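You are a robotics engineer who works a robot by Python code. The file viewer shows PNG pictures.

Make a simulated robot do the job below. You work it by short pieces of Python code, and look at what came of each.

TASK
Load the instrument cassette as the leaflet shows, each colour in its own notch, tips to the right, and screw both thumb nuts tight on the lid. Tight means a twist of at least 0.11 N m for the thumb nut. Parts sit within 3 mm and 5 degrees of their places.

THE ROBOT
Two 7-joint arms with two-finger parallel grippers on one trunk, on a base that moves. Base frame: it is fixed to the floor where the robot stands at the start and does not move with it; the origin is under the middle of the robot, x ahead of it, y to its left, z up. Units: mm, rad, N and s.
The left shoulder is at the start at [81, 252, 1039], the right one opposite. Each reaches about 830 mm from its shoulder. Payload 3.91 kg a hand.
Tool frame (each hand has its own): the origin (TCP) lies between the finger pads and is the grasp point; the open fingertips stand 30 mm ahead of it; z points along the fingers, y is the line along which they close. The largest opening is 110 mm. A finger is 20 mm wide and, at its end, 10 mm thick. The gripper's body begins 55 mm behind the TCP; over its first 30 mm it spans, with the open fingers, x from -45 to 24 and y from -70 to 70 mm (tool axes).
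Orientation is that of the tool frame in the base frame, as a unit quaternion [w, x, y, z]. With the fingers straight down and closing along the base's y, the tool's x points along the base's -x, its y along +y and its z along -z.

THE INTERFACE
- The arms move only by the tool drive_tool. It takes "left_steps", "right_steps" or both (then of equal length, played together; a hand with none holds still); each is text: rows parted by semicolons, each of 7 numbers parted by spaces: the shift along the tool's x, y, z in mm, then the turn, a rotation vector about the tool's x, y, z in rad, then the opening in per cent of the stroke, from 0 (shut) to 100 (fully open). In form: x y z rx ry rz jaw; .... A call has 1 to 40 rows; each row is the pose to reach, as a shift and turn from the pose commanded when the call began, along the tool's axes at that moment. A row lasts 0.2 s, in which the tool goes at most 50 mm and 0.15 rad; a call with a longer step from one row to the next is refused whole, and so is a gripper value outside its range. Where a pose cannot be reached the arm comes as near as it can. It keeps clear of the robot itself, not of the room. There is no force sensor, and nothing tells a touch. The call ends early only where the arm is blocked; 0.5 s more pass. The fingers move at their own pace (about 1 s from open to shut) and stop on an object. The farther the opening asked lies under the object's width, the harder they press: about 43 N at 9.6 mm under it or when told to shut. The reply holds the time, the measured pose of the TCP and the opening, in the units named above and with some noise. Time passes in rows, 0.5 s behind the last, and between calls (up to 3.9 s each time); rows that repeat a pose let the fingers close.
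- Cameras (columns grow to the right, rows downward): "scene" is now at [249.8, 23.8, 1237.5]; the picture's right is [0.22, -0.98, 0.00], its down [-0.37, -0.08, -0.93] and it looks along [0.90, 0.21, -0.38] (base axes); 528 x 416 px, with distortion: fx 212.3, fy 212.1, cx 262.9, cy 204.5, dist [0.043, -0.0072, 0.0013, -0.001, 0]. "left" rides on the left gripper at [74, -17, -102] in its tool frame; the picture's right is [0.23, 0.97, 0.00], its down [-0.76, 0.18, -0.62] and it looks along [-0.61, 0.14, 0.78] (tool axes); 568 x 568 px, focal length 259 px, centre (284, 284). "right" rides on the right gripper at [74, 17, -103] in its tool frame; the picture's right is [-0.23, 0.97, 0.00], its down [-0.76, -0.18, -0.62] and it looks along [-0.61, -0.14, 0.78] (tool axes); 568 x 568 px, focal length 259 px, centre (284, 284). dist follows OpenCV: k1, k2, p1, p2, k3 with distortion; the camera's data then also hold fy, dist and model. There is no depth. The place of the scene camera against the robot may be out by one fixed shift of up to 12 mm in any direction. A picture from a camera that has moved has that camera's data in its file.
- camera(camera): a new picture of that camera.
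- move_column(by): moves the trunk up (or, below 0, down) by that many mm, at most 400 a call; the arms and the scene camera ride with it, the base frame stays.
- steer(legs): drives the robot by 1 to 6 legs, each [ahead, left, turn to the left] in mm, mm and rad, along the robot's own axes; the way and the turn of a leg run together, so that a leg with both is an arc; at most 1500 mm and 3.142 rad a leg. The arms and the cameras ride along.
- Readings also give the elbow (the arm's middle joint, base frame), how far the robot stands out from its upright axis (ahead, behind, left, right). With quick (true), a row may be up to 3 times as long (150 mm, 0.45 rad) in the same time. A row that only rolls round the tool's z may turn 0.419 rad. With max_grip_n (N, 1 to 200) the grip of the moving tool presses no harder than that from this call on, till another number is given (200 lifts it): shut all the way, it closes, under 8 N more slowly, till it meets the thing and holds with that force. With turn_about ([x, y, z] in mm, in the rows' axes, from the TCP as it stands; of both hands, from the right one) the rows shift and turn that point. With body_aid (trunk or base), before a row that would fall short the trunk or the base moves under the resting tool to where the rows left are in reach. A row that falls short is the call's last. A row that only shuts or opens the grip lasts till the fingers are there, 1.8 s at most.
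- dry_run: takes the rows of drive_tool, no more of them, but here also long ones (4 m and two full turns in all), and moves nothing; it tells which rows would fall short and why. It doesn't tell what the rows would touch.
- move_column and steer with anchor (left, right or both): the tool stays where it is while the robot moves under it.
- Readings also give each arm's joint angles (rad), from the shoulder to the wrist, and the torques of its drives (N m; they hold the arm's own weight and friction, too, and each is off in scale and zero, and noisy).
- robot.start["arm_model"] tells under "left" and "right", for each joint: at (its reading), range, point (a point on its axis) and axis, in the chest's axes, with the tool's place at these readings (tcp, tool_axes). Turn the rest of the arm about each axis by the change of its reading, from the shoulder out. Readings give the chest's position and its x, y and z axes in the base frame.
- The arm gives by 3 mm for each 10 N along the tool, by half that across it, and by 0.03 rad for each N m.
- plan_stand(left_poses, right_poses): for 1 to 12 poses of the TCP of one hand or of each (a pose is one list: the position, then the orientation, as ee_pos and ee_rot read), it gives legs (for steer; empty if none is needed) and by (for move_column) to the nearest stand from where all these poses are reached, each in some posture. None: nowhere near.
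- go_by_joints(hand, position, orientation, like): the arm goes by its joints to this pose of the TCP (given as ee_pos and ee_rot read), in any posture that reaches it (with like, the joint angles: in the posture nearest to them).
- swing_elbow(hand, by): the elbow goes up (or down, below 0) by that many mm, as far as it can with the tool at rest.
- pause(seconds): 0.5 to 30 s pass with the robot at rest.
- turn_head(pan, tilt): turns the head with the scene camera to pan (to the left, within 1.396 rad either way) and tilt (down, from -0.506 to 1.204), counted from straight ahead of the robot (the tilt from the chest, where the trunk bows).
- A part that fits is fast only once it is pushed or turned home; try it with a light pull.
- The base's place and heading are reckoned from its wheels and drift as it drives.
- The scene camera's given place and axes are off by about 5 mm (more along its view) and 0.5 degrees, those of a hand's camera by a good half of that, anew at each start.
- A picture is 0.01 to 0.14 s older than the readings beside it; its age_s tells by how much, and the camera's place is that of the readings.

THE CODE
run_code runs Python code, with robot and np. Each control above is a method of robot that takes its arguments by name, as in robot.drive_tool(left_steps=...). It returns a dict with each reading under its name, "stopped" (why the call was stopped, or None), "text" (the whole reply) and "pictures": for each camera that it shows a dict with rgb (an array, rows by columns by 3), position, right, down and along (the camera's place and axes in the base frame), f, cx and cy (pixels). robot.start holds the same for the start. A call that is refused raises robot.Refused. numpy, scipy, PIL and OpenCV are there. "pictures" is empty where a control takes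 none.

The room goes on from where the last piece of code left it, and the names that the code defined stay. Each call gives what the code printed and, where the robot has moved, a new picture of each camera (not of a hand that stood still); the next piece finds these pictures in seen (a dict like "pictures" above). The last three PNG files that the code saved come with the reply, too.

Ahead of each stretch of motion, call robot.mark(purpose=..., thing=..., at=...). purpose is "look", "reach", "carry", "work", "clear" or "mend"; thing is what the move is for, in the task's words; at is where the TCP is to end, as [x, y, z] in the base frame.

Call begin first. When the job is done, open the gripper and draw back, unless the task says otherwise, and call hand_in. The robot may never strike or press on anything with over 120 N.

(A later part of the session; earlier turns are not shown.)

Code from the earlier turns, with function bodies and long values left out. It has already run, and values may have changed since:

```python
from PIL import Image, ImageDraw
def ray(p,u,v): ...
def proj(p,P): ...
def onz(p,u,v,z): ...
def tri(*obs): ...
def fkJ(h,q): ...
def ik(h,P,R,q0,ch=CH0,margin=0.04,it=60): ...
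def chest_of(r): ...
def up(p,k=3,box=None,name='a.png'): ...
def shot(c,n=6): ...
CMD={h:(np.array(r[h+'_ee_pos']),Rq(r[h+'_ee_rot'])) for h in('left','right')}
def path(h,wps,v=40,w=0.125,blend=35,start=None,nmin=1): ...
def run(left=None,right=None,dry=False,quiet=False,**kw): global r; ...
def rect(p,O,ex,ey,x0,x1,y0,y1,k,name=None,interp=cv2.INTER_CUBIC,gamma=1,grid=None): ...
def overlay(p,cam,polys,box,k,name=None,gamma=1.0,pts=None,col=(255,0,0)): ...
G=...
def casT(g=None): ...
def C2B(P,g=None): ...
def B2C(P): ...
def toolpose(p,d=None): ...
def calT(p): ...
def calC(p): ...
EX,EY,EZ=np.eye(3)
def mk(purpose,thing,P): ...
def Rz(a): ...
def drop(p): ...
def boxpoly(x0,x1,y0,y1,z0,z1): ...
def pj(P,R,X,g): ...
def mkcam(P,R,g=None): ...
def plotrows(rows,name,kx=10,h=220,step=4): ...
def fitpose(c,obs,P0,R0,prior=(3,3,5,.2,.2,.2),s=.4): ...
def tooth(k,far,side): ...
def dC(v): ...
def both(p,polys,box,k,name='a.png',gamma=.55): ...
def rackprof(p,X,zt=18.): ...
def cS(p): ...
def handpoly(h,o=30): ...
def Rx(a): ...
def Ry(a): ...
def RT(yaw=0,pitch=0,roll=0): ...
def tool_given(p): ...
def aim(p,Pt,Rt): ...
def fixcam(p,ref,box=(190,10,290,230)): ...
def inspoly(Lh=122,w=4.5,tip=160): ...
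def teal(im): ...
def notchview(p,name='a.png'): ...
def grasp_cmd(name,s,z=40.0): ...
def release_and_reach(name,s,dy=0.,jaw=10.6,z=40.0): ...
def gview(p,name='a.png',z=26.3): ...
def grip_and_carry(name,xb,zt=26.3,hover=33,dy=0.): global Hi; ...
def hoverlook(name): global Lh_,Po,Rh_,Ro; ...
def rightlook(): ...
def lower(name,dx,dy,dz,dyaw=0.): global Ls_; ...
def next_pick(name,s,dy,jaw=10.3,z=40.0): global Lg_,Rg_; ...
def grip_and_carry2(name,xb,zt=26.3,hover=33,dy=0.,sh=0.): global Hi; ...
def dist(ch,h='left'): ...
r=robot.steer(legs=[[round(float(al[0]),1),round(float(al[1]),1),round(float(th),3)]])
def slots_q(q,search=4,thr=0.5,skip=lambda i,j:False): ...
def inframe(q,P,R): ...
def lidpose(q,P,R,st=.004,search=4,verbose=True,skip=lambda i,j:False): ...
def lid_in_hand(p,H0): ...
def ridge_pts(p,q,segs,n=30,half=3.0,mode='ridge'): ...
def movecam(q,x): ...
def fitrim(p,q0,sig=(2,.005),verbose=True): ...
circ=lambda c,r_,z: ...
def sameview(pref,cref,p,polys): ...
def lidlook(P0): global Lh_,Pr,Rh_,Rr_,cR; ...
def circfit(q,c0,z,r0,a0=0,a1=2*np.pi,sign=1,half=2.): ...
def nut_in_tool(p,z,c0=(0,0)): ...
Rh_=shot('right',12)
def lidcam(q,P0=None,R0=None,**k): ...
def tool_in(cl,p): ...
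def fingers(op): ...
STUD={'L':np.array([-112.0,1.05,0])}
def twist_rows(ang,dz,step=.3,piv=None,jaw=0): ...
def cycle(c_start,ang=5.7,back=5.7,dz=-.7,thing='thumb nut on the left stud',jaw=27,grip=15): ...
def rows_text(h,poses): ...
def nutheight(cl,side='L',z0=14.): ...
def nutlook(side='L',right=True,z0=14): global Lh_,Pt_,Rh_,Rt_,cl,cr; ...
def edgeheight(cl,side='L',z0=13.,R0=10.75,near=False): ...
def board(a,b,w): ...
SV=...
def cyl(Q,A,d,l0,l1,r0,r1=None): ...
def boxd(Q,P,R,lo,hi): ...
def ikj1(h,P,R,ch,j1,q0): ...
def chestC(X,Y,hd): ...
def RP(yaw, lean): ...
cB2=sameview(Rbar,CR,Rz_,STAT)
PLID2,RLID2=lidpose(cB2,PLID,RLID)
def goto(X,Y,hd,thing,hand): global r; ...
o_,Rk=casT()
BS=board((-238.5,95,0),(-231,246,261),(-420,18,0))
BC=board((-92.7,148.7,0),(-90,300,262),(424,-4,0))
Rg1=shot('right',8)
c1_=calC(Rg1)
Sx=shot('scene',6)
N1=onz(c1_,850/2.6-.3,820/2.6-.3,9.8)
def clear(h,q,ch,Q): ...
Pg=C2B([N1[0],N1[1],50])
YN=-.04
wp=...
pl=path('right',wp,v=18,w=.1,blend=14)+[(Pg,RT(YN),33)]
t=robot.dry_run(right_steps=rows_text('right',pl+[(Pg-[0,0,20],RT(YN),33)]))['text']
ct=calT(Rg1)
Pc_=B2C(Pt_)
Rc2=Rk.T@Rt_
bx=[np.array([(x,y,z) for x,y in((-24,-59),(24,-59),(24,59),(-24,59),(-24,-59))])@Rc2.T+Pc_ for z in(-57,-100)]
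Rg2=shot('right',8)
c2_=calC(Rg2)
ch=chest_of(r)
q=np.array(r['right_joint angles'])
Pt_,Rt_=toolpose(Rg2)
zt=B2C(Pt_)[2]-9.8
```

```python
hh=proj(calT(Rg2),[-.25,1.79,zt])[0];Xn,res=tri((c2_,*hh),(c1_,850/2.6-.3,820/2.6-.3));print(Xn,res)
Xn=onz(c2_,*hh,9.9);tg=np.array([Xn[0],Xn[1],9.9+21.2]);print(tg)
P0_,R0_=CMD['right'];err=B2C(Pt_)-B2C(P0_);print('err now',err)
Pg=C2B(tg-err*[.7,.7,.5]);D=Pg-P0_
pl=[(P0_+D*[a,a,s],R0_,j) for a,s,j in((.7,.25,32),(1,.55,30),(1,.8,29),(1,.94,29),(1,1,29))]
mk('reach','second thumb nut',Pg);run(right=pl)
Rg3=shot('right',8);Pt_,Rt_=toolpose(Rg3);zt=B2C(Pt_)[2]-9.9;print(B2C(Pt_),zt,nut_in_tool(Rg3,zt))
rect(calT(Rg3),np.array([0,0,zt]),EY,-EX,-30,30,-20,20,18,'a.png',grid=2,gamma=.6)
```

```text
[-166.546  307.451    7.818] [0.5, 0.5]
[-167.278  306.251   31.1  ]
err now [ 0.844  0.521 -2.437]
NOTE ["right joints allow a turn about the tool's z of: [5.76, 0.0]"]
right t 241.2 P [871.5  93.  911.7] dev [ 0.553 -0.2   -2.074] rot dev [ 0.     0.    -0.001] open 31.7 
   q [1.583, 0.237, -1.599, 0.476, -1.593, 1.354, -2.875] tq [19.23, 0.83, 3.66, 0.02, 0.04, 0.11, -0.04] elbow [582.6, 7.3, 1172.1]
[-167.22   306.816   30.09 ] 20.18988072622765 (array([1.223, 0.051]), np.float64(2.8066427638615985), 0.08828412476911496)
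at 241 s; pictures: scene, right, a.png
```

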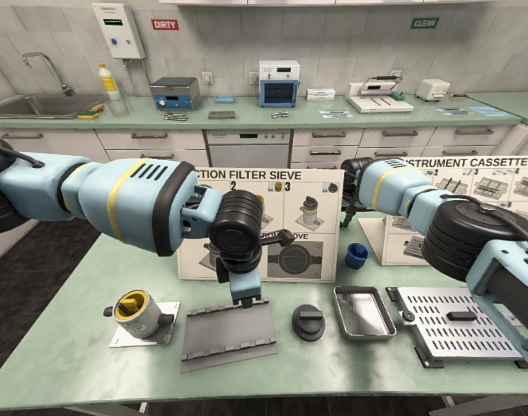

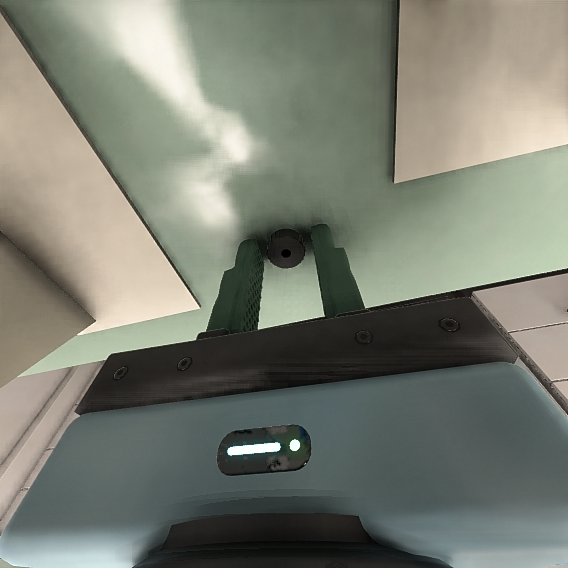

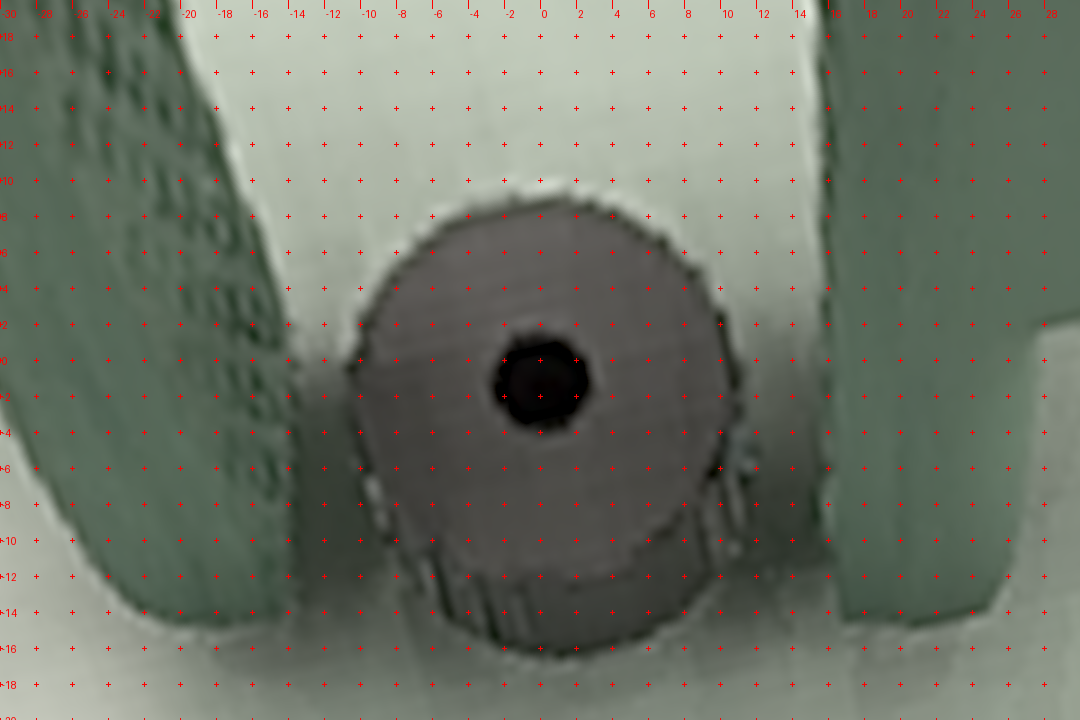

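```python
P0_,R0_=CMD['right'];mk('reach','second thumb nut',P0_);run(right=[(P0_,R0_,0)],max_grip_n=20)
Rg4=shot('right',8);print(B2C(toolpose(Rg4)[0]),nut_in_tool(Rg4,22.0))
rect(calT(Rg4),np.array([0,0,22.]),EY,-EX,-30,30,-20,20,18,'a.png',grid=2,gamma=.6)
YS=-.12;Pp=C2B([111.8,-1.3,100]);Rp=RT(YS);st=(P0_+[0,0,8],R0_,0)
out=path('right',[(P0_+[0,0,32],R0_,0),(C2B([-164,275,93]),R0_,0),(C2B([-161.5,232,116]),R0_,0),(C2B([-161,185,125]),R0_,0),(C2B([-160,140,128]),R0_,0)],v=22,w=.1,blend=14,start=st)[:-1]
far=path('right',[(C2B([-135,95,130]),RT(-.06),0),(C2B([60,12,126]),Rp,0),(Pp+[0,0,14],Rp,0),(Pp+[0,0,3],Rp,0)],v=38,w=.1,blend=30,start=out[-1])
pl=[st]+out+far[1:]+[(Pp,Rp,0)]
t=robot.dry_run(right_steps=rows_text('right',pl))['text'];print(len(pl),t)
ch=chest_of(r);q=np.array(r['right_joint angles'])
for P,R,j in pl:
    q,e=ik('right',P,R,q,ch);print(B2C(P).round(),q.round(2),round(e,1),clear('right',q,ch,BS),clear('right',q,ch,BC),clear('right',q,ch,SV))
```

```text
NOTE ["right joints allow a turn about the tool's z of: [5.76, 0.0]"]
right t 242.3 P [871.5  93.  911.5] dev [ 0.553 -0.2   -2.274] rot dev [-0.     0.002 -0.001] open 20.8 
   q [1.583, 0.237, -1.599, 0.476, -1.595, 1.354, -2.873] tq [19.62, 0.31, 4.06, 0.11, 0.08, 0.08, 0.02] elbow [582.6, 7.3, 1172.1]
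[-167.258  306.816   29.936] (array([-0.032, -0.364]), np.float64(2.84089624275528), 0.07609351599362514)
22 every row is in reach
[-168.  306.   40.] [ 1.6   0.27 -1.6   0.53 -1.6   1.37 -2.85] 0.0 (25, 'cone') (24, 'cone') (64, 'cam')
[-168.  306.   49.] [ 1.61  0.28 -1.6   0.56 -1.6   1.38 -2.83] 0.0 (26, 'cam') (24, 'wrist') (71, 'cam')
[-167.  301.   67.] [ 1.64  0.34 -1.6   0.68 -1.6   1.41 -2.77] 0.0 (27, 'cam') (24, 'wrist') (88, 'cam')
[-165.  287.   82.] [ 1.67  0.43 -1.6   0.86 -1.6   1.43 -2.68] 0.0 (29, 'cam') (17, 'body') (84, 'fing')
[-164.  270.   96.] [ 1.69  0.5  -1.61  1.02 -1.61  1.45 -2.61] 0.0 (24, 'wrist') (14, 'body') (68, 'fing')
[-163.  251.  106.] [ 1.7   0.58 -1.61  1.16 -1.61  1.46 -2.53] 0.0 (14, 'body') (12, 'body') (54, 'fing')
[-162.  231.  115.] [ 1.72  0.64 -1.61  1.29 -1.61  1.48 -2.47] 0.0 (11, 'body') (11, 'body') (43, 'fing')
[-161.  211.  120.] [ 1.72  0.7  -1.61  1.41 -1.61  1.48 -2.41] 0.0 (12, 'body') (17, 'body') (28, 'fing')
[-161.  190.  124.] [ 1.73  0.75 -1.61  1.52 -1.61  1.49 -2.35] 0.0 (13, 'body') (24, 'body') (23, 'fing')
[-161.  169.  126.] [ 1.73  0.8  -1.61  1.62 -1.62  1.49 -2.3 ] 0.0 (15, 'body') (39, 'body') (25, 'fing')
[-160.  148.  127.] [ 1.73  0.85 -1.61  1.71 -1.62  1.49 -2.25] 0.0 (23, 'body') (54, 'fing') (26, 'fing')
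[-141.  111.  129.] [ 1.74  0.97 -1.61  1.87 -1.63  1.49 -2.2 ] 0.0 (57, 'body') (77, 'fing') (36, 'fing')
[-117.   88.  130.] [ 1.74  1.07 -1.62  1.95 -1.63  1.49 -2.21] 0.0 (89, 'body') (95, 'fing') (55, 'fing')
[-84.  73. 129.] [ 1.73  1.17 -1.62  1.98 -1.63  1.49 -2.27] 0.0 (122, 'body') (105, 'fing') (78, 'fing')
[-51.  59. 128.] [ 1.73  1.27 -1.62  1.99 -1.63  1.48 -2.35] 0.0 (157, 'body') (115, 'fing') (103, 'fing')
[-18.  45. 128.] [ 1.73  1.36 -1.62  1.99 -1.63  1.47 -2.42] 0.0 (192, 'body') (127, 'fing') (134, 'fing')
[ 15.  31. 127.] [ 1.73  1.44 -1.62  1.98 -1.63  1.46 -2.51] 0.0 (228, 'body') (138, 'fing') (167, 'fing')
[ 49.  17. 126.] [ 1.72  1.52 -1.63  1.96 -1.62  1.45 -2.6 ] 0.0 (263, 'body') (150, 'fing') (200, 'fing')
[ 82.   6. 121.] [ 1.71  1.58 -1.64  1.91 -1.62  1.44 -2.7 ] 0.0 (296, 'body') (156, 'fing') (232, 'fing')
[107.  -0. 110.] [ 1.7   1.6  -1.65  1.85 -1.62  1.4  -2.78] 0.0 (318, 'body') (155, 'fing') (250, 'body')
[112.  -1. 103.] [ 1.69  1.6  -1.66  1.84 -1.62  1.38 -2.8 ] 0.0 (322, 'body') (153, 'fing') (251, 'body')
[112.  -1. 100.] [ 1.68  1.6  -1.67  1.84 -1.62  1.37 -2.8 ] 0.0 (321, 'body') (152, 'fing') (250, 'body')
at 242 s; pictures: scene, right, a.png
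```

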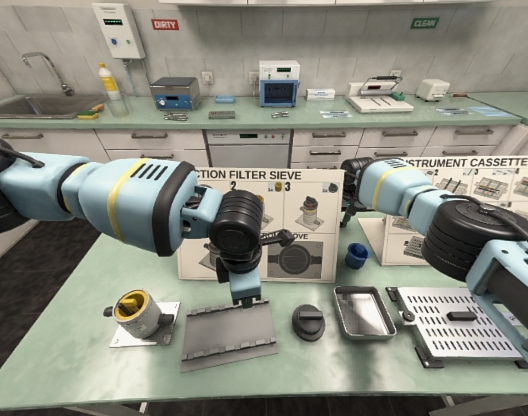

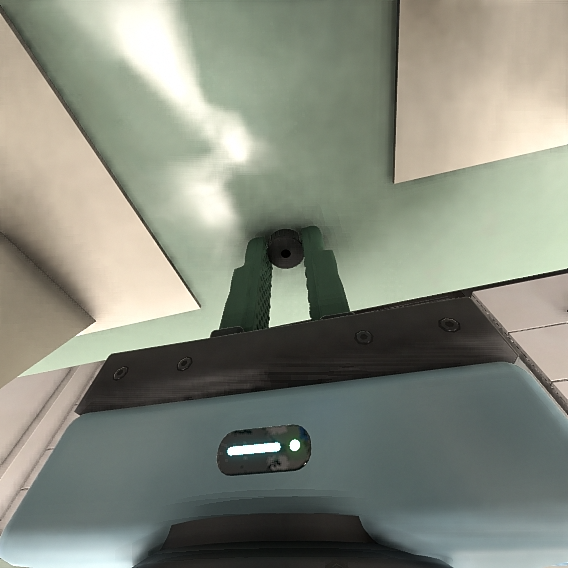

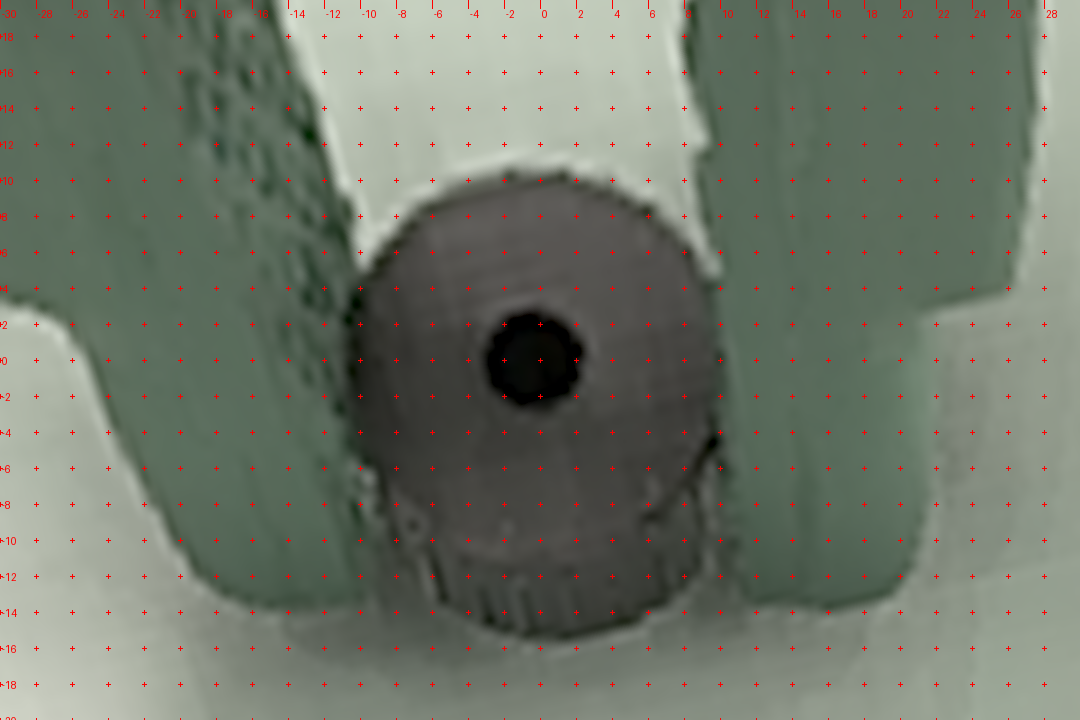

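```python
mk('carry','thumb nut onto the right stud',Pp);run(right=pl)
Rh1=shot('right',10);c_=calC(Rh1);print(B2C(toolpose(Rh1)[0]),nut_in_tool(Rh1,22.0))
PLL,RLL=lidpose(c_,[-.45,-1.3,27.5],Rz(-.004));cl=inframe(c_,PLL,RLL);Pt_,Rt_=tool_in(cl,Rh1);print('tool in lid',Pt_,Rt_[:,2])
up(Rh1,5,(130,130,400,320),'a.png')
a=rect(cl,np.zeros(3),EX,EY,98,126,-14,14,20,grid=2);b=rect(cl,np.array([0,0,9.5]),EX,EY,98,126,-14,14,20,grid=2);Image.fromarray(np.hstack([a,b])).save('b.png')
```

```text
NOTE ["right joints allow a turn about the tool's z of: [5.76, -0.175]"]
right t 247.0 P [ 610.  -233.1  979.2] dev [-1.377 -1.952 -2.255] rot dev [0.002 0.008 0.003] open 20.8 
   q [1.639, 1.604, -1.628, 1.838, -1.618, 1.372, -2.803] tq [5.61, 3.07, 7.91, 0.77, 0.07, 0.08, -0.02] elbow [322.2, -318.6, 1232.4]
[113.764  -3.133  97.789] (array([-0.108, -0.362]), np.float64(2.810727686159219), 0.07178466370648144)
43 slots rms px 0.09 P [ 3.592 -0.561 27.851] drot [-0.003  0.365  3.39 ] sd [0.047 0.041 0.095 1.516 1.328 0.537]
tool in lid [110.148  -2.506  69.978] [-0.003 -0.008 -1.   ]
at 247 s; pictures: scene, right, a.png, b.png
```

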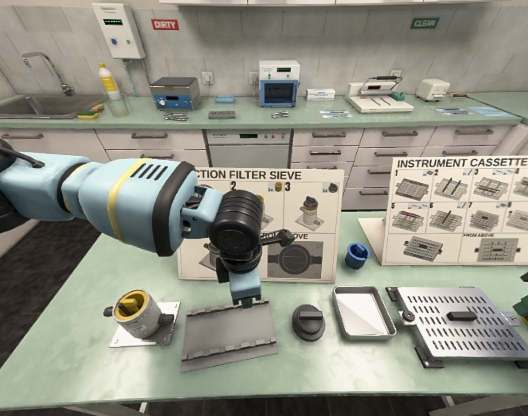

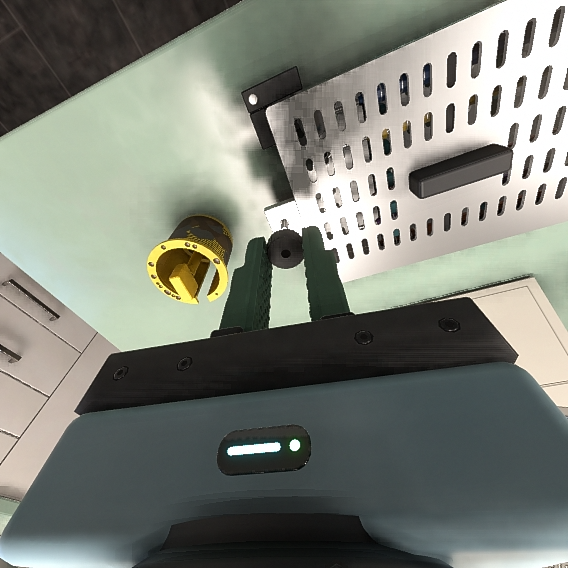

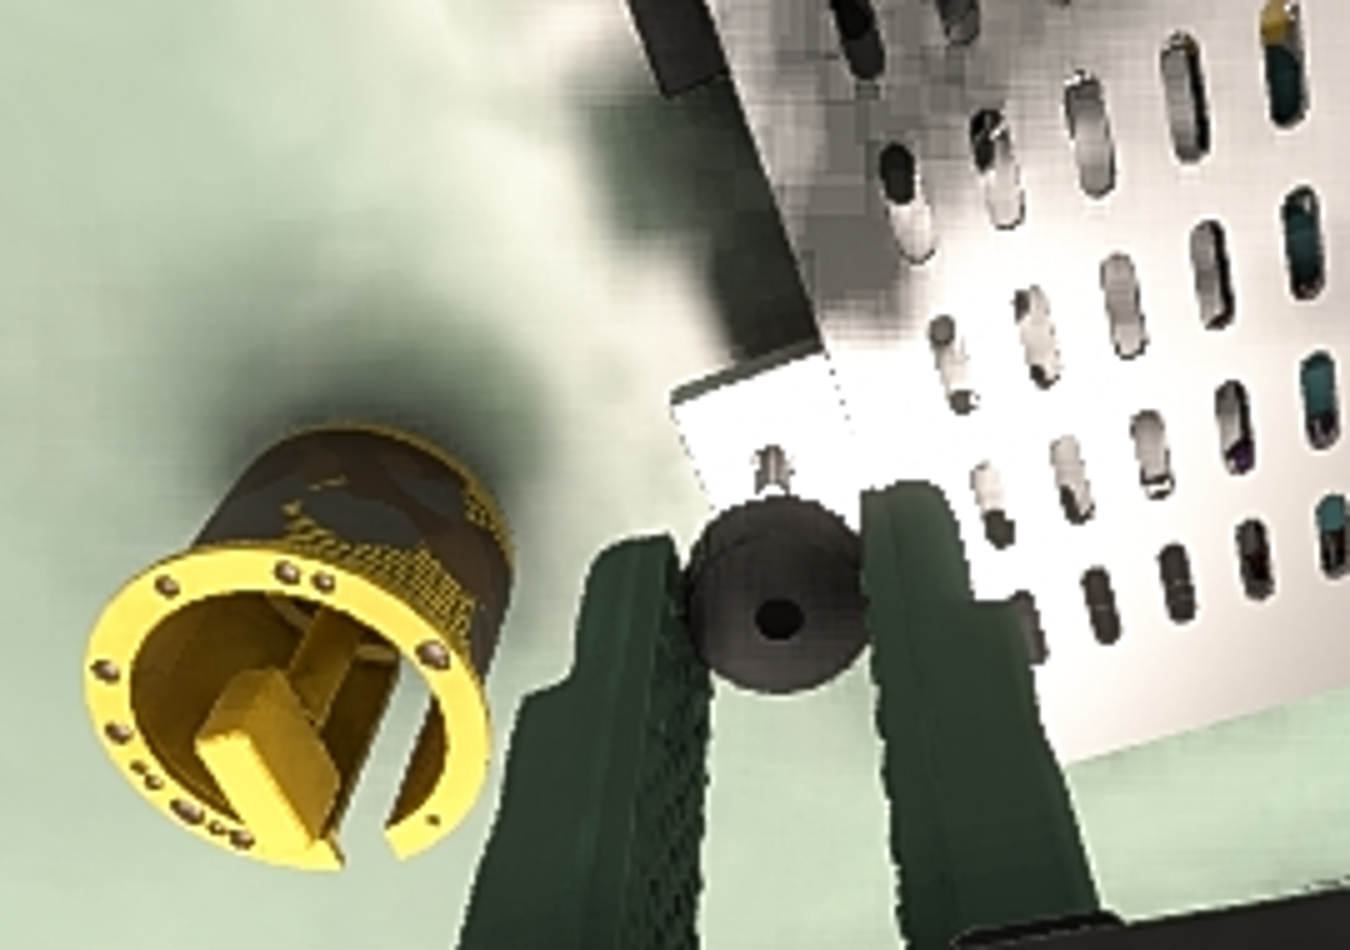

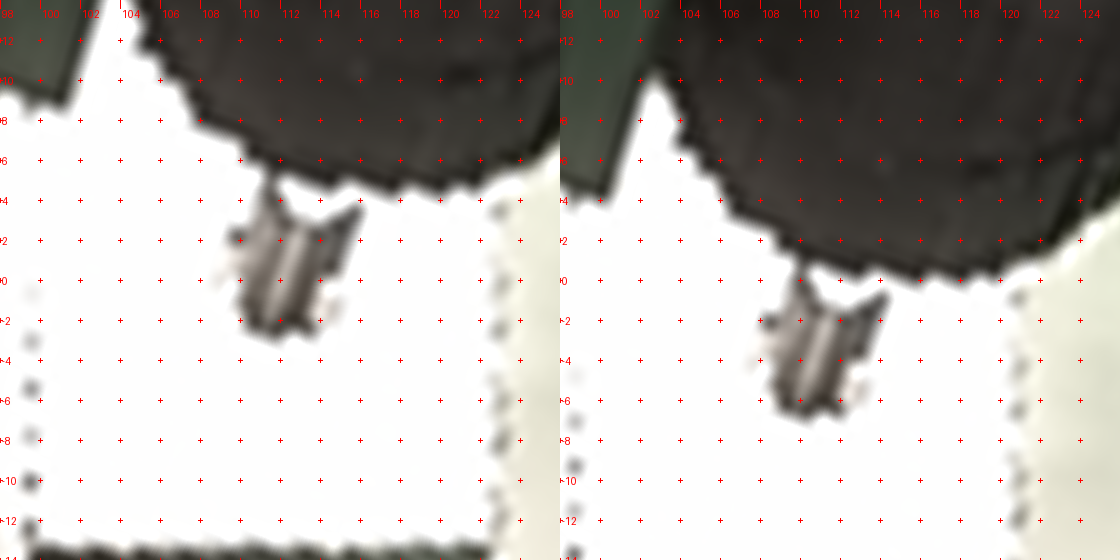

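```python
STUD['R']=np.array([112.25,.45,0]);NUT=np.array([-.05,-.36,34.0])
crz=inframe(cB2,PLID2,RLID2)
ims=[rect(c,np.array([0,0,z]),EX,EY,110,220,-45,55,6,grid=10) for c,z in((cl,21.),(crz,21.),(cl,-29.5))]
Image.fromarray(np.hstack(ims)).save('a.png');print(Pt_+Rt_@NUT-STUD['R'])
```

```text
[-1.843 -3.226 35.979]
at 247 s; pictures: a.png
```

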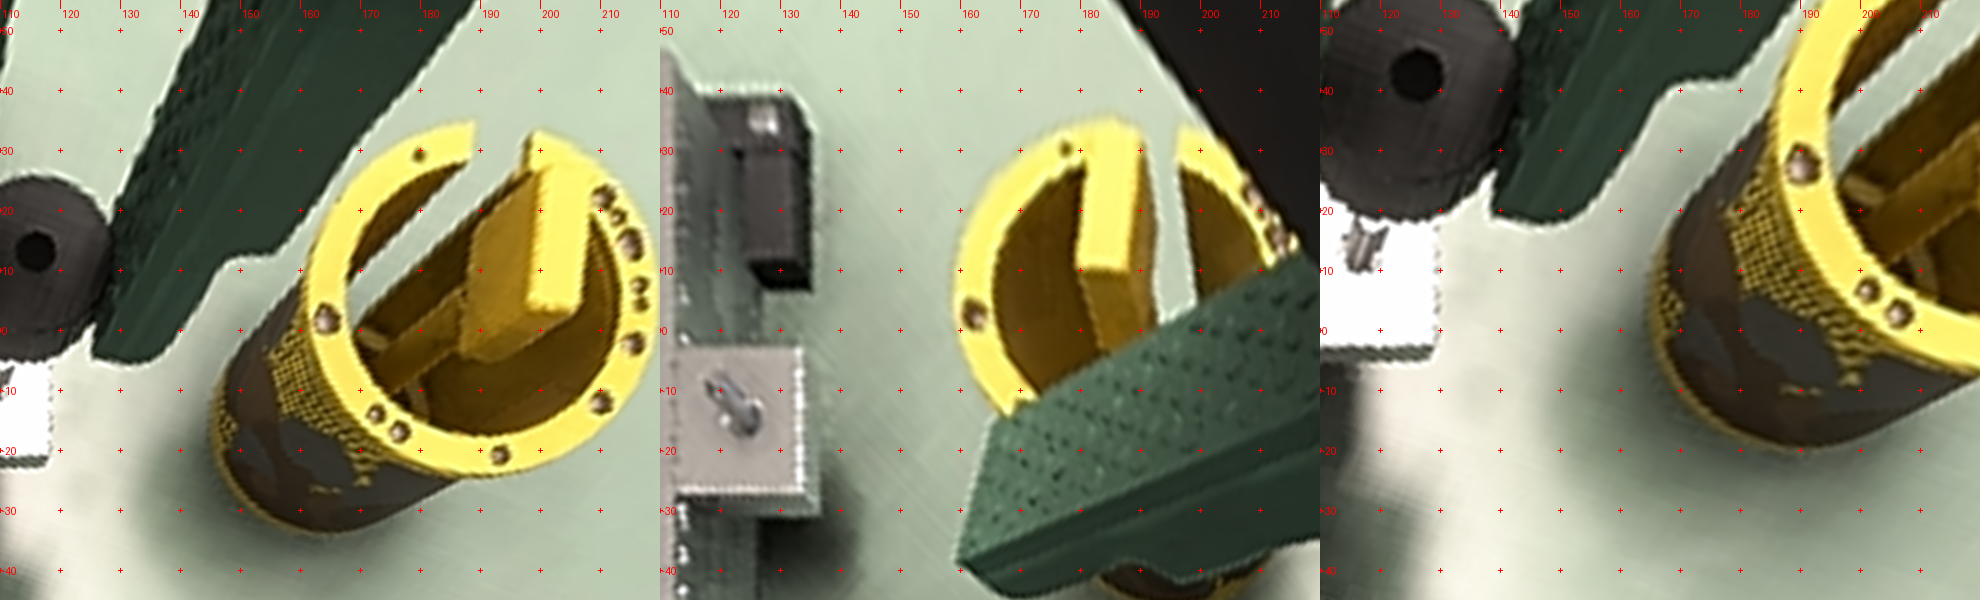

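```python
def rlook(top=False,z0=13):
    global Rh_,cl,Pt_,Rt_
    Rh_=shot('right',6);cl,_,_=lidcam(calC(Rh_),P0=PLL,R0=RLL,verbose=False);Pt_,Rt_=tool_in(cl,Rh_)
    print('tool',Pt_.round(2),'axis',Rt_[:,2],'nut foot - stud',(Pt_+Rt_@NUT-STUD['R']).round(2),'bore in tool',nut_in_tool(Rh_,22.0)[0])
    if top:print('nut top',edgeheight(cl,'R',z0),'disc bottom',edgeheight(cl,'R',z0-8.4,10.9,True))
    a=np.array(up(Rh_,7,(220,185,350,295),'a.png'));Image.fromarray((255*(a/255)**.7).astype(np.uint8)).save('a.png')
P0_,R0_=CMD['right'];D=dC([2.5,2.1,-24.0])
pl=[(P0_+D*[a,a,s],R0_,0) for a,s in((.6,.15),(1,.45),(1,.73),(1,.91),(1,.98),(1,1))]
mk('carry','thumb nut onto the right stud',pl[-1][0]);run(right=pl);rlook()
```

```text
NOTE ["right joints allow a turn about the tool's z of: [5.76, -0.175]"]
right t 248.5 P [ 614.3 -235.1  955.3] dev [ 0.457 -1.812 -2.155] rot dev [0.002 0.    0.003] open 20.8 
   q [1.595, 1.58, -1.655, 1.801, -1.632, 1.297, -2.81] tq [6.52, 3.23, 7.47, 1.06, 0.0, 0.04, 0.02] elbow [325.5, -316.2, 1235.0]
tool [113.27   1.82  46.55] axis [-0.002  0.    -1.   ] nut foot - stud [ 1.31  1.38 12.55] bore in tool [-0.11  -0.357]
at 249 s; pictures: scene, right, a.png
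```

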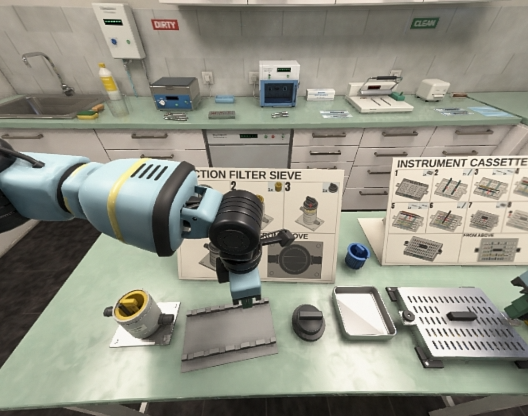

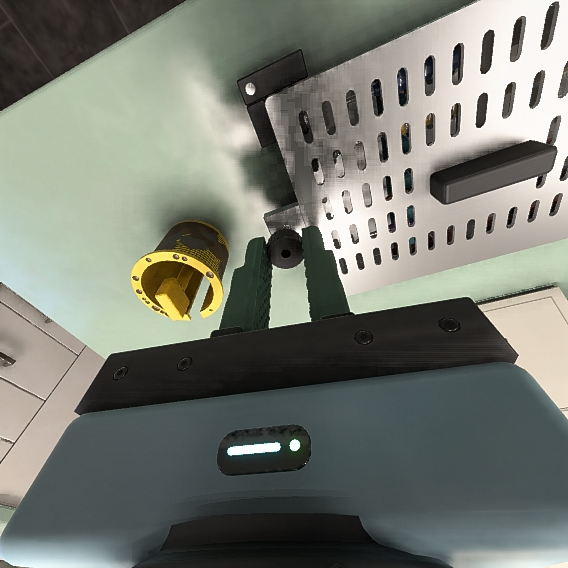

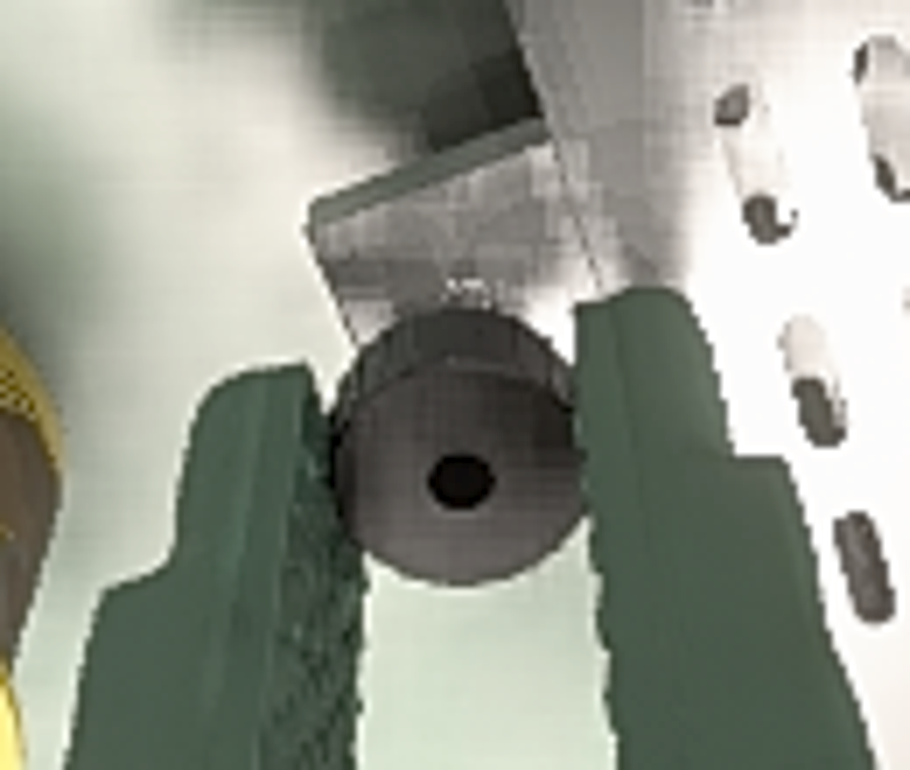

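```python
P0_,R0_=CMD['right'];D=dC([-1.1,-.95,-2.2])
pl=[(P0_+D*[1,1,.5],R0_,0),(P0_+D,R0_,0)]
mk('carry','thumb nut onto the right stud',pl[-1][0]);run(right=pl);rlook()
```

```text
NOTE ["right joints allow a turn about the tool's z of: [5.76, -0.175]"]
right t 249.3 P [ 613.2 -232.8  953.6] dev [ 0.468 -0.45  -1.655] rot dev [ 0.002 -0.002  0.003] open 20.8 
   q [1.592, 1.581, -1.656, 1.81, -1.635, 1.29, -2.805] tq [6.03, 2.78, 7.98, 0.05, 0.01, 0.02, -0.05] elbow [325.5, -316.2, 1235.0]
tool [111.56   0.6   44.68] axis [-0.003  0.    -1.   ] nut foot - stud [-0.43  0.17 10.67] bore in tool [-0.099 -0.353]
at 249 s; pictures: scene, a.png
```

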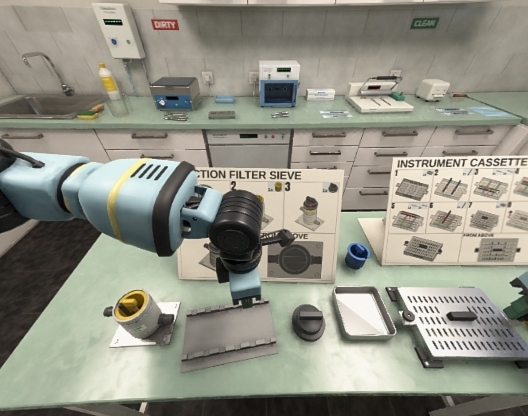

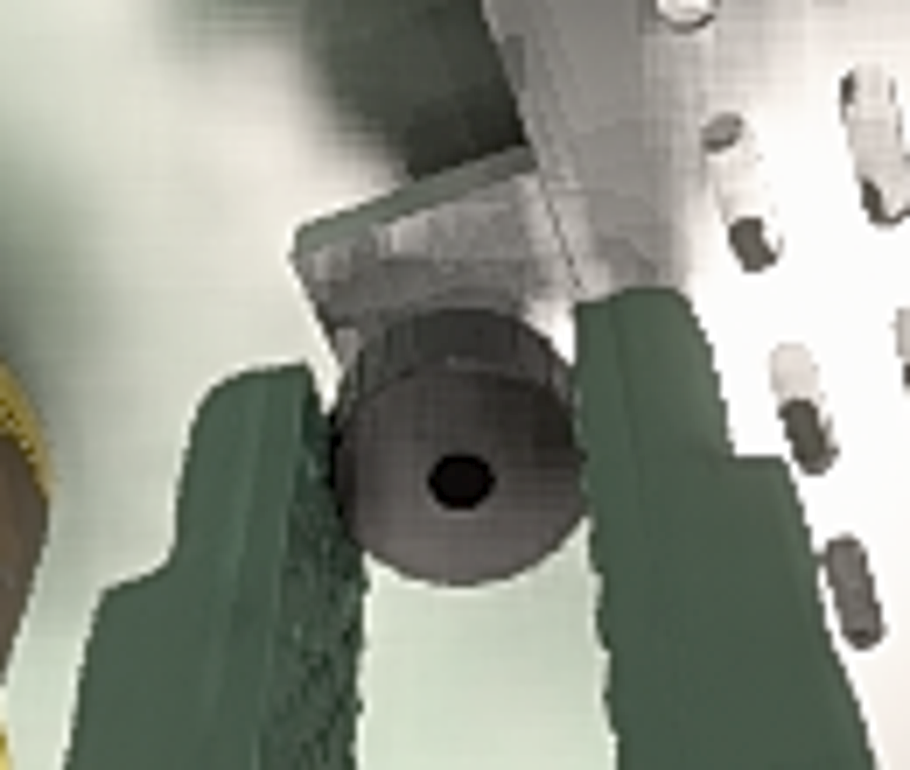

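```python
P0_,R0_=CMD['right'];D=dC([.25,-.1,-9.0])
pl=[(P0_+D*[1,1,s],R0_,0) for s in(.12,.3,.52,.74,.9,1)]
mk('carry','thumb nut onto the right stud',pl[-1][0]);run(right=pl);rlook(True,15)
```

```text
NOTE ["right joints allow a turn about the tool's z of: [5.76, -0.175]"]
right t 250.6 P [ 613.9 -233.4  946.1] dev [ 1.227 -0.787 -0.155] rot dev [ 0.002 -0.002  0.003] open 20.8 
   q [1.576, 1.573, -1.665, 1.798, -1.641, 1.265, -2.806] tq [6.23, 3.67, 7.74, 0.33, 0.19, 0.32, -0.08] elbow [326.9, -314.5, 1226.9]
tool [112.39   1.32  36.24] axis [-0.003  0.002 -1.   ] nut foot - stud [0.41 0.93 2.24] bore in tool [-0.243 -0.316]
nut top 15.8 disc bottom 6.75
at 252 s; pictures: scene, right, a.png
```

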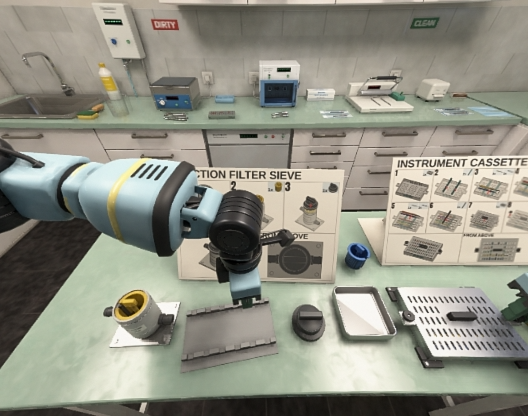

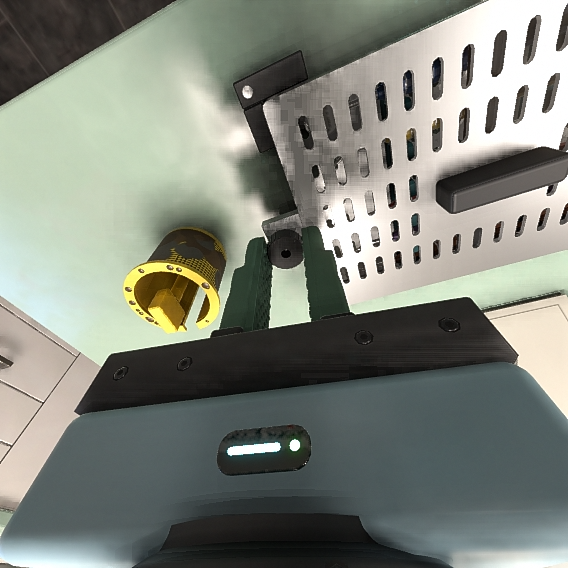

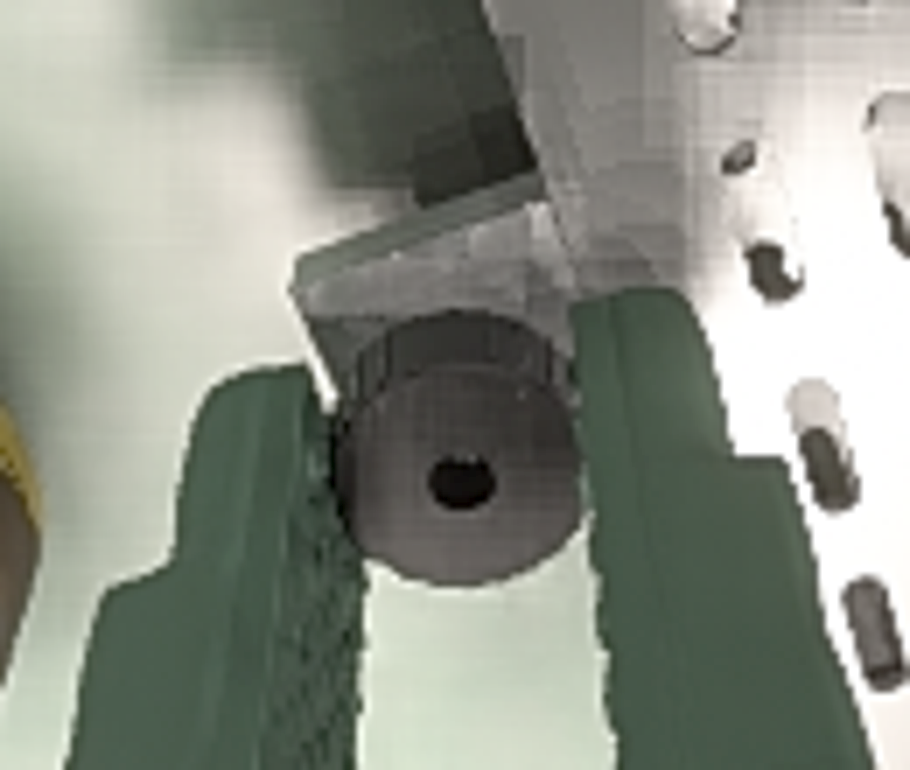

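```python
NUT=np.array([.45,-.3,33.0])
def twist_rows(h,ang,dz,step=.34,piv=None,jaw=0,lead=0.):
    P0_,R0_=CMD[h];piv=np.array([NUT[0],NUT[1],0]) if piv is None else piv;c=P0_+R0_@piv
    n=max(1,int(np.ceil(abs(ang)/step)));out=[]
    for i in range(1,n+1):
        R=Rz(-ang*i/n)@R0_;out.append((c-R@piv+[0,0,dz*i/n+lead],R,jaw))
    return out
pl=twist_rows('right',2.8,-.35,lead=-.9)
print(robot.dry_run(right_steps=rows_text('right',pl))['text'])
mk('work','thumb nut on the right stud',pl[-1][0]);run(right=pl,max_grip_n=15);rlook(True,15)
```

```text
every row is in reach
NOTE ["right joints allow a turn about the tool's z of: [2.967, -2.967]"]
right t 258.3 P [ 612.2 -233.9  945.8] dev [ 0.273 -0.526  0.795] rot dev [ 0.002  0.002 -0.001] open 20.8 
   q [1.422, 1.573, -1.515, 1.798, -1.641, 1.267, -0.003] tq [5.54, 4.53, 7.78, -0.47, -0.23, -0.26, 0.01] elbow [330.0, -312.0, 1233.5]
tool [112.62  -0.29  35.63] axis [-0.003 -0.003 -1.   ] nut foot - stud [-0.11 -0.46  2.63] bore in tool [-0.257 -0.372]
nut top 15.15 disc bottom 6.15
at 259 s; pictures: scene, right, a.png
```

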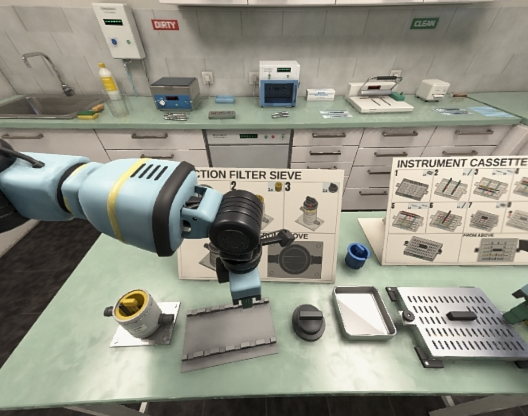

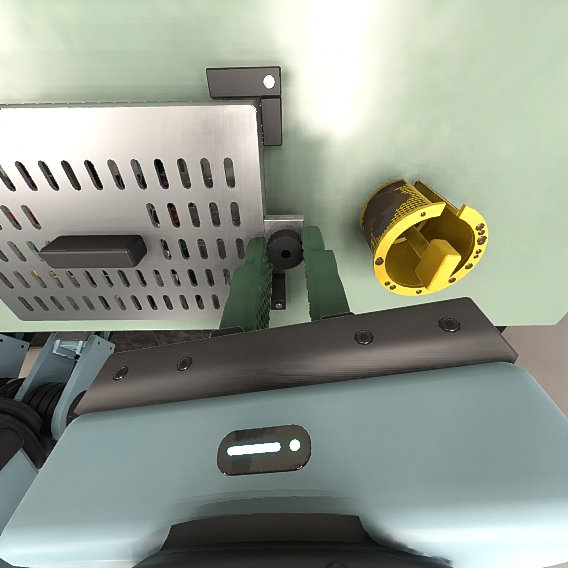

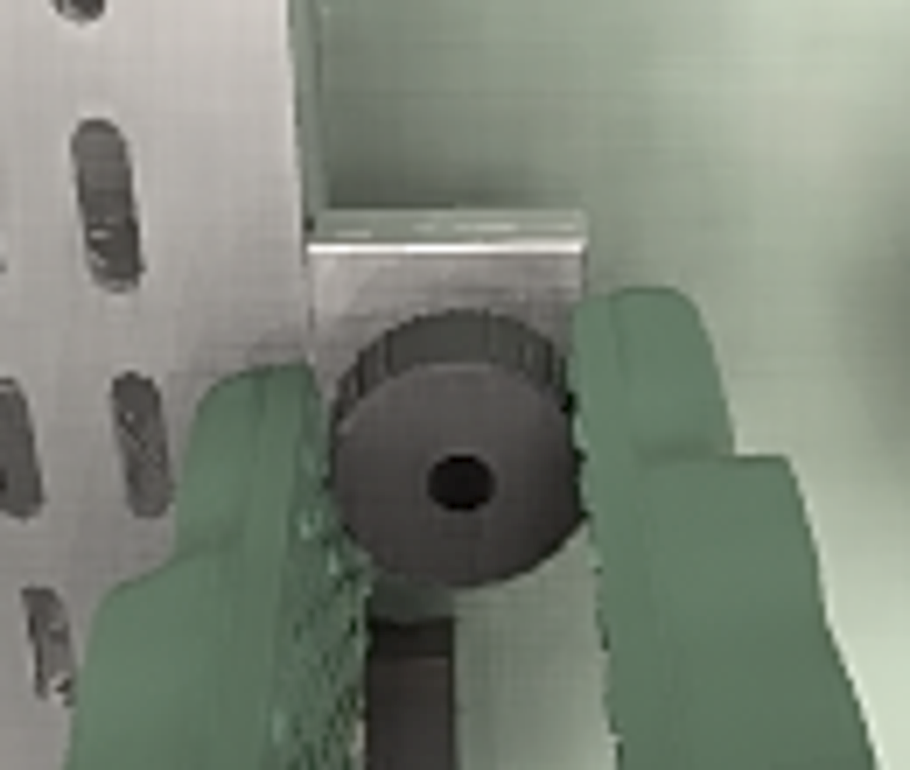

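```python
pl=twist_rows('right',2.85,-.1)
mk('work','thumb nut on the right stud',pl[-1][0]);run(right=pl);rlook(True,14.5)
def cycle(h,c_start,ang=5.65,back=5.65,dz=-.7,jaw=27):
    P0_,R0_=CMD[h];rows=[(P0_,R0_,jaw)]
    n=int(np.ceil(back/.405+1.15));s=np.cumsum(np.r_[.6,np.ones(n-3),.8,.45]);s/=s[-1]
    assert np.diff(np.r_[0,s]).max()*back<.419
    for a in s:rows.append((P0_+(c_start-P0_)*min(1,a*3),Rz(back*a)@R0_,jaw))
    R1=rows[-1][1];rows.append((c_start,R1,0))
    m=int(np.ceil(ang/.36));s=np.cumsum(np.r_[.6,np.ones(m-1),.6]);s/=s[-1]
    for a in s:rows.append((c_start+[0,0,dz*a],Rz(-ang*a)@R1,0))
    return rows
P0_,R0_=CMD['right'];CAXR=P0_+R0_@[NUT[0],NUT[1],0];print(B2C(CAXR),RLL.T@(B2C(CAXR)-PLL))
```

```text
NOTE ["right joints allow a turn about the tool's z of: [0.175, -5.76]"]
right t 261.8 P [ 614.2 -232.2  944.1] dev [ 1.8    0.215 -0.805] rot dev [ 0.002  0.001 -0.004] open 20.8 
   q [1.288, 1.569, -1.379, 1.796, -1.642, 1.265, 2.85] tq [5.3, 6.34, 6.66, 0.33, 0.15, 0.4, -0.04] elbow [331.9, -311.5, 1228.7]
tool [111.72   1.35  35.04] axis [-0.003 -0.002 -1.   ] nut foot - stud [-0.14  0.6   2.04] bore in tool [-0.315 -0.252]
nut top 14.9 disc bottom 5.9
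[113.694  -0.733  63.45 ] [110.089  -0.105  35.639]
at 263 s; pictures: scene, right, a.png
```

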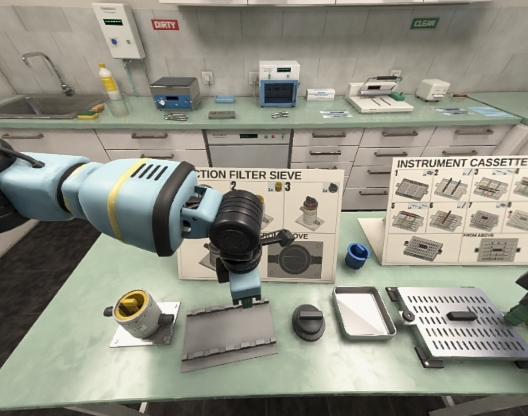

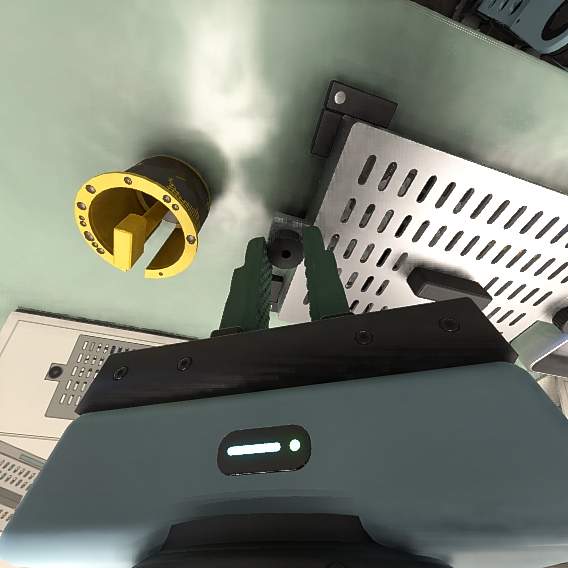

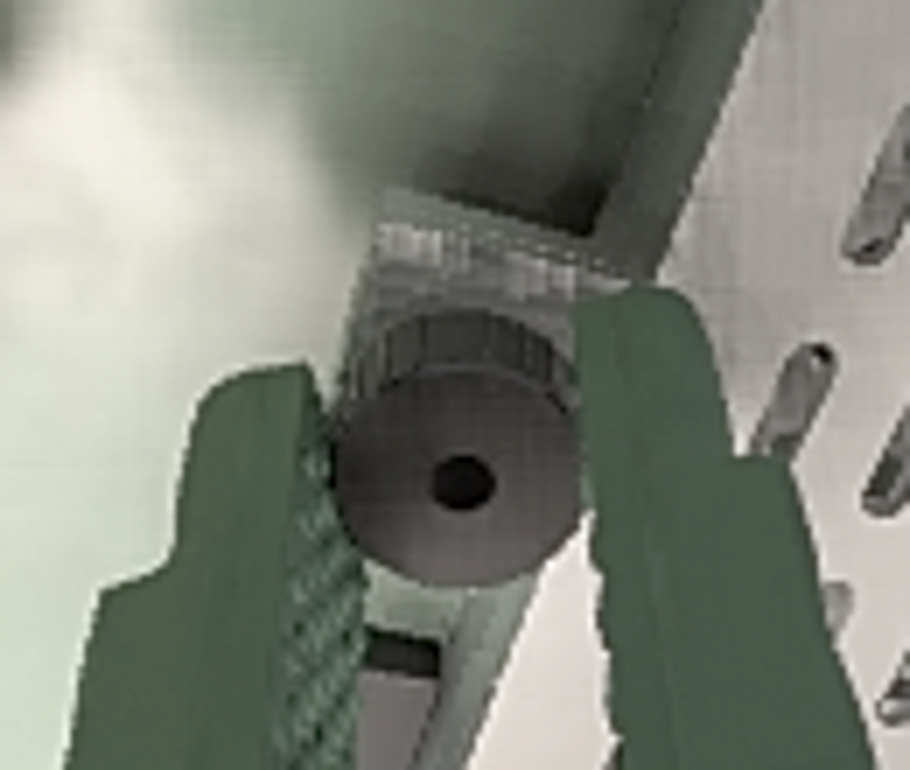

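```python
NUT=np.array([0,-.3,33.0]);hb=5.9
for k in range(3):
    rows=cycle('right',CAXR+dC([0,-.2,0]));mk('work','thumb nut on the right stud',rows[-1][0]);run(right=rows,max_grip_n=15);rlook(True,hb+8.4-.7)
    h=edgeheight(cl,'R',hb-.7,10.9,True);tq=r['right_joint torques'][6];d=hb-h;hb=h;print('== drop',round(d,2),'tq',tq)
    if r['stopped'] or abs(tq)>.1 or d<.4:break
```

```text
NOTE ["right joints allow a turn about the tool's z of: [0.175, -5.76]"]
right t 271.9 P [ 614.4 -232.1  943.9] dev [ 2.363  0.861 -0.305] rot dev [ 0.003  0.003 -0.002] open 19.9 
   q [0.894, 1.566, -0.986, 1.792, -1.642, 1.269, 2.848] tq [6.35, 11.3, 7.68, 0.47, 0.01, 0.26, -0.02] elbow [333.1, -316.8, 1228.0]
tool [111.97   0.92  33.97] axis [-0.003 -0.005 -1.   ] nut foot - stud [-0.11  0.47  0.97] bore in tool [-1.584 -0.428]
nut top 14.45 disc bottom 5.55
== drop 0.35 tq -0.02
at 273 s; pictures: scene, a.png
```

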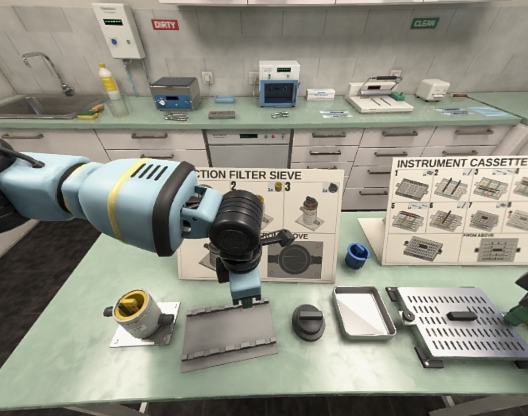

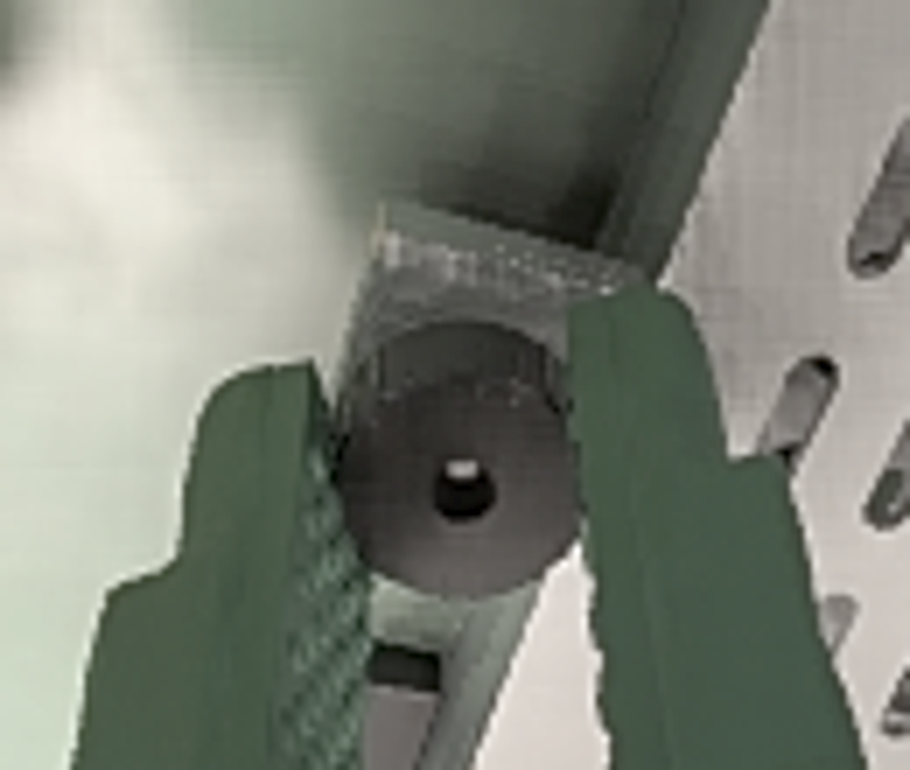

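```python
for k in range(2):
    rows=cycle('right',CAXR+dC([0,-.4,0]));mk('work','thumb nut on the right stud',rows[-1][0]);run(right=rows,max_grip_n=15);rlook(True,hb+8.4-.7)
    h=edgeheight(cl,'R',hb-.7,10.9,True);tq=r['right_joint torques'][6];d=hb-h;hb=h;print('== drop',round(d,2),'tq',tq)
    if r['stopped'] or abs(tq)>.11 or d<.25:break
```

```text
NOTE ["right joints allow a turn about the tool's z of: [0.175, -5.76]"]
right t 282.3 P [ 613.9 -231.9  943.8] dev [ 2.061  1.092 -0.405] rot dev [0. 0. 0.] open 19.9 
   q [0.656, 1.571, -0.752, 1.798, -1.644, 1.262, 2.85] tq [7.26, 14.11, 8.46, 0.56, -0.09, 0.13, -0.06] elbow [331.1, -314.5, 1229.5]
tool [112.43  -0.06  33.74] axis [-0.002 -0.001 -1.   ] nut foot - stud [ 0.39 -0.39  0.74] bore in tool [-2.06  -0.377]
nut top 13.65 disc bottom 4.8
== drop 0.75 tq -0.06
NOTE ["right joints allow a turn about the tool's z of: [0.175, -5.76]"]
right t 292.2 P [ 612.9 -234.4  943. ] dev [ 1.061 -1.408 -1.205] rot dev [-0.002 -0.005 -0.002] open 20.3 
   q [0.511, 1.58, -0.611, 1.805, -1.642, 1.253, 2.852] tq [5.7, 14.97, 6.79, 0.47, 0.24, 0.51, -0.09] elbow [331.2, -313.8, 1231.7]
tool [112.14   0.    34.93] axis [ 0.002  0.004 -1.   ] nut foot - stud [ 0.22 -0.18  1.94] bore in tool [-1.181 -0.282]
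nut top 13.1 disc bottom 4.15
== drop 0.65 tq -0.09
at 293 s; pictures: scene, a.png
```

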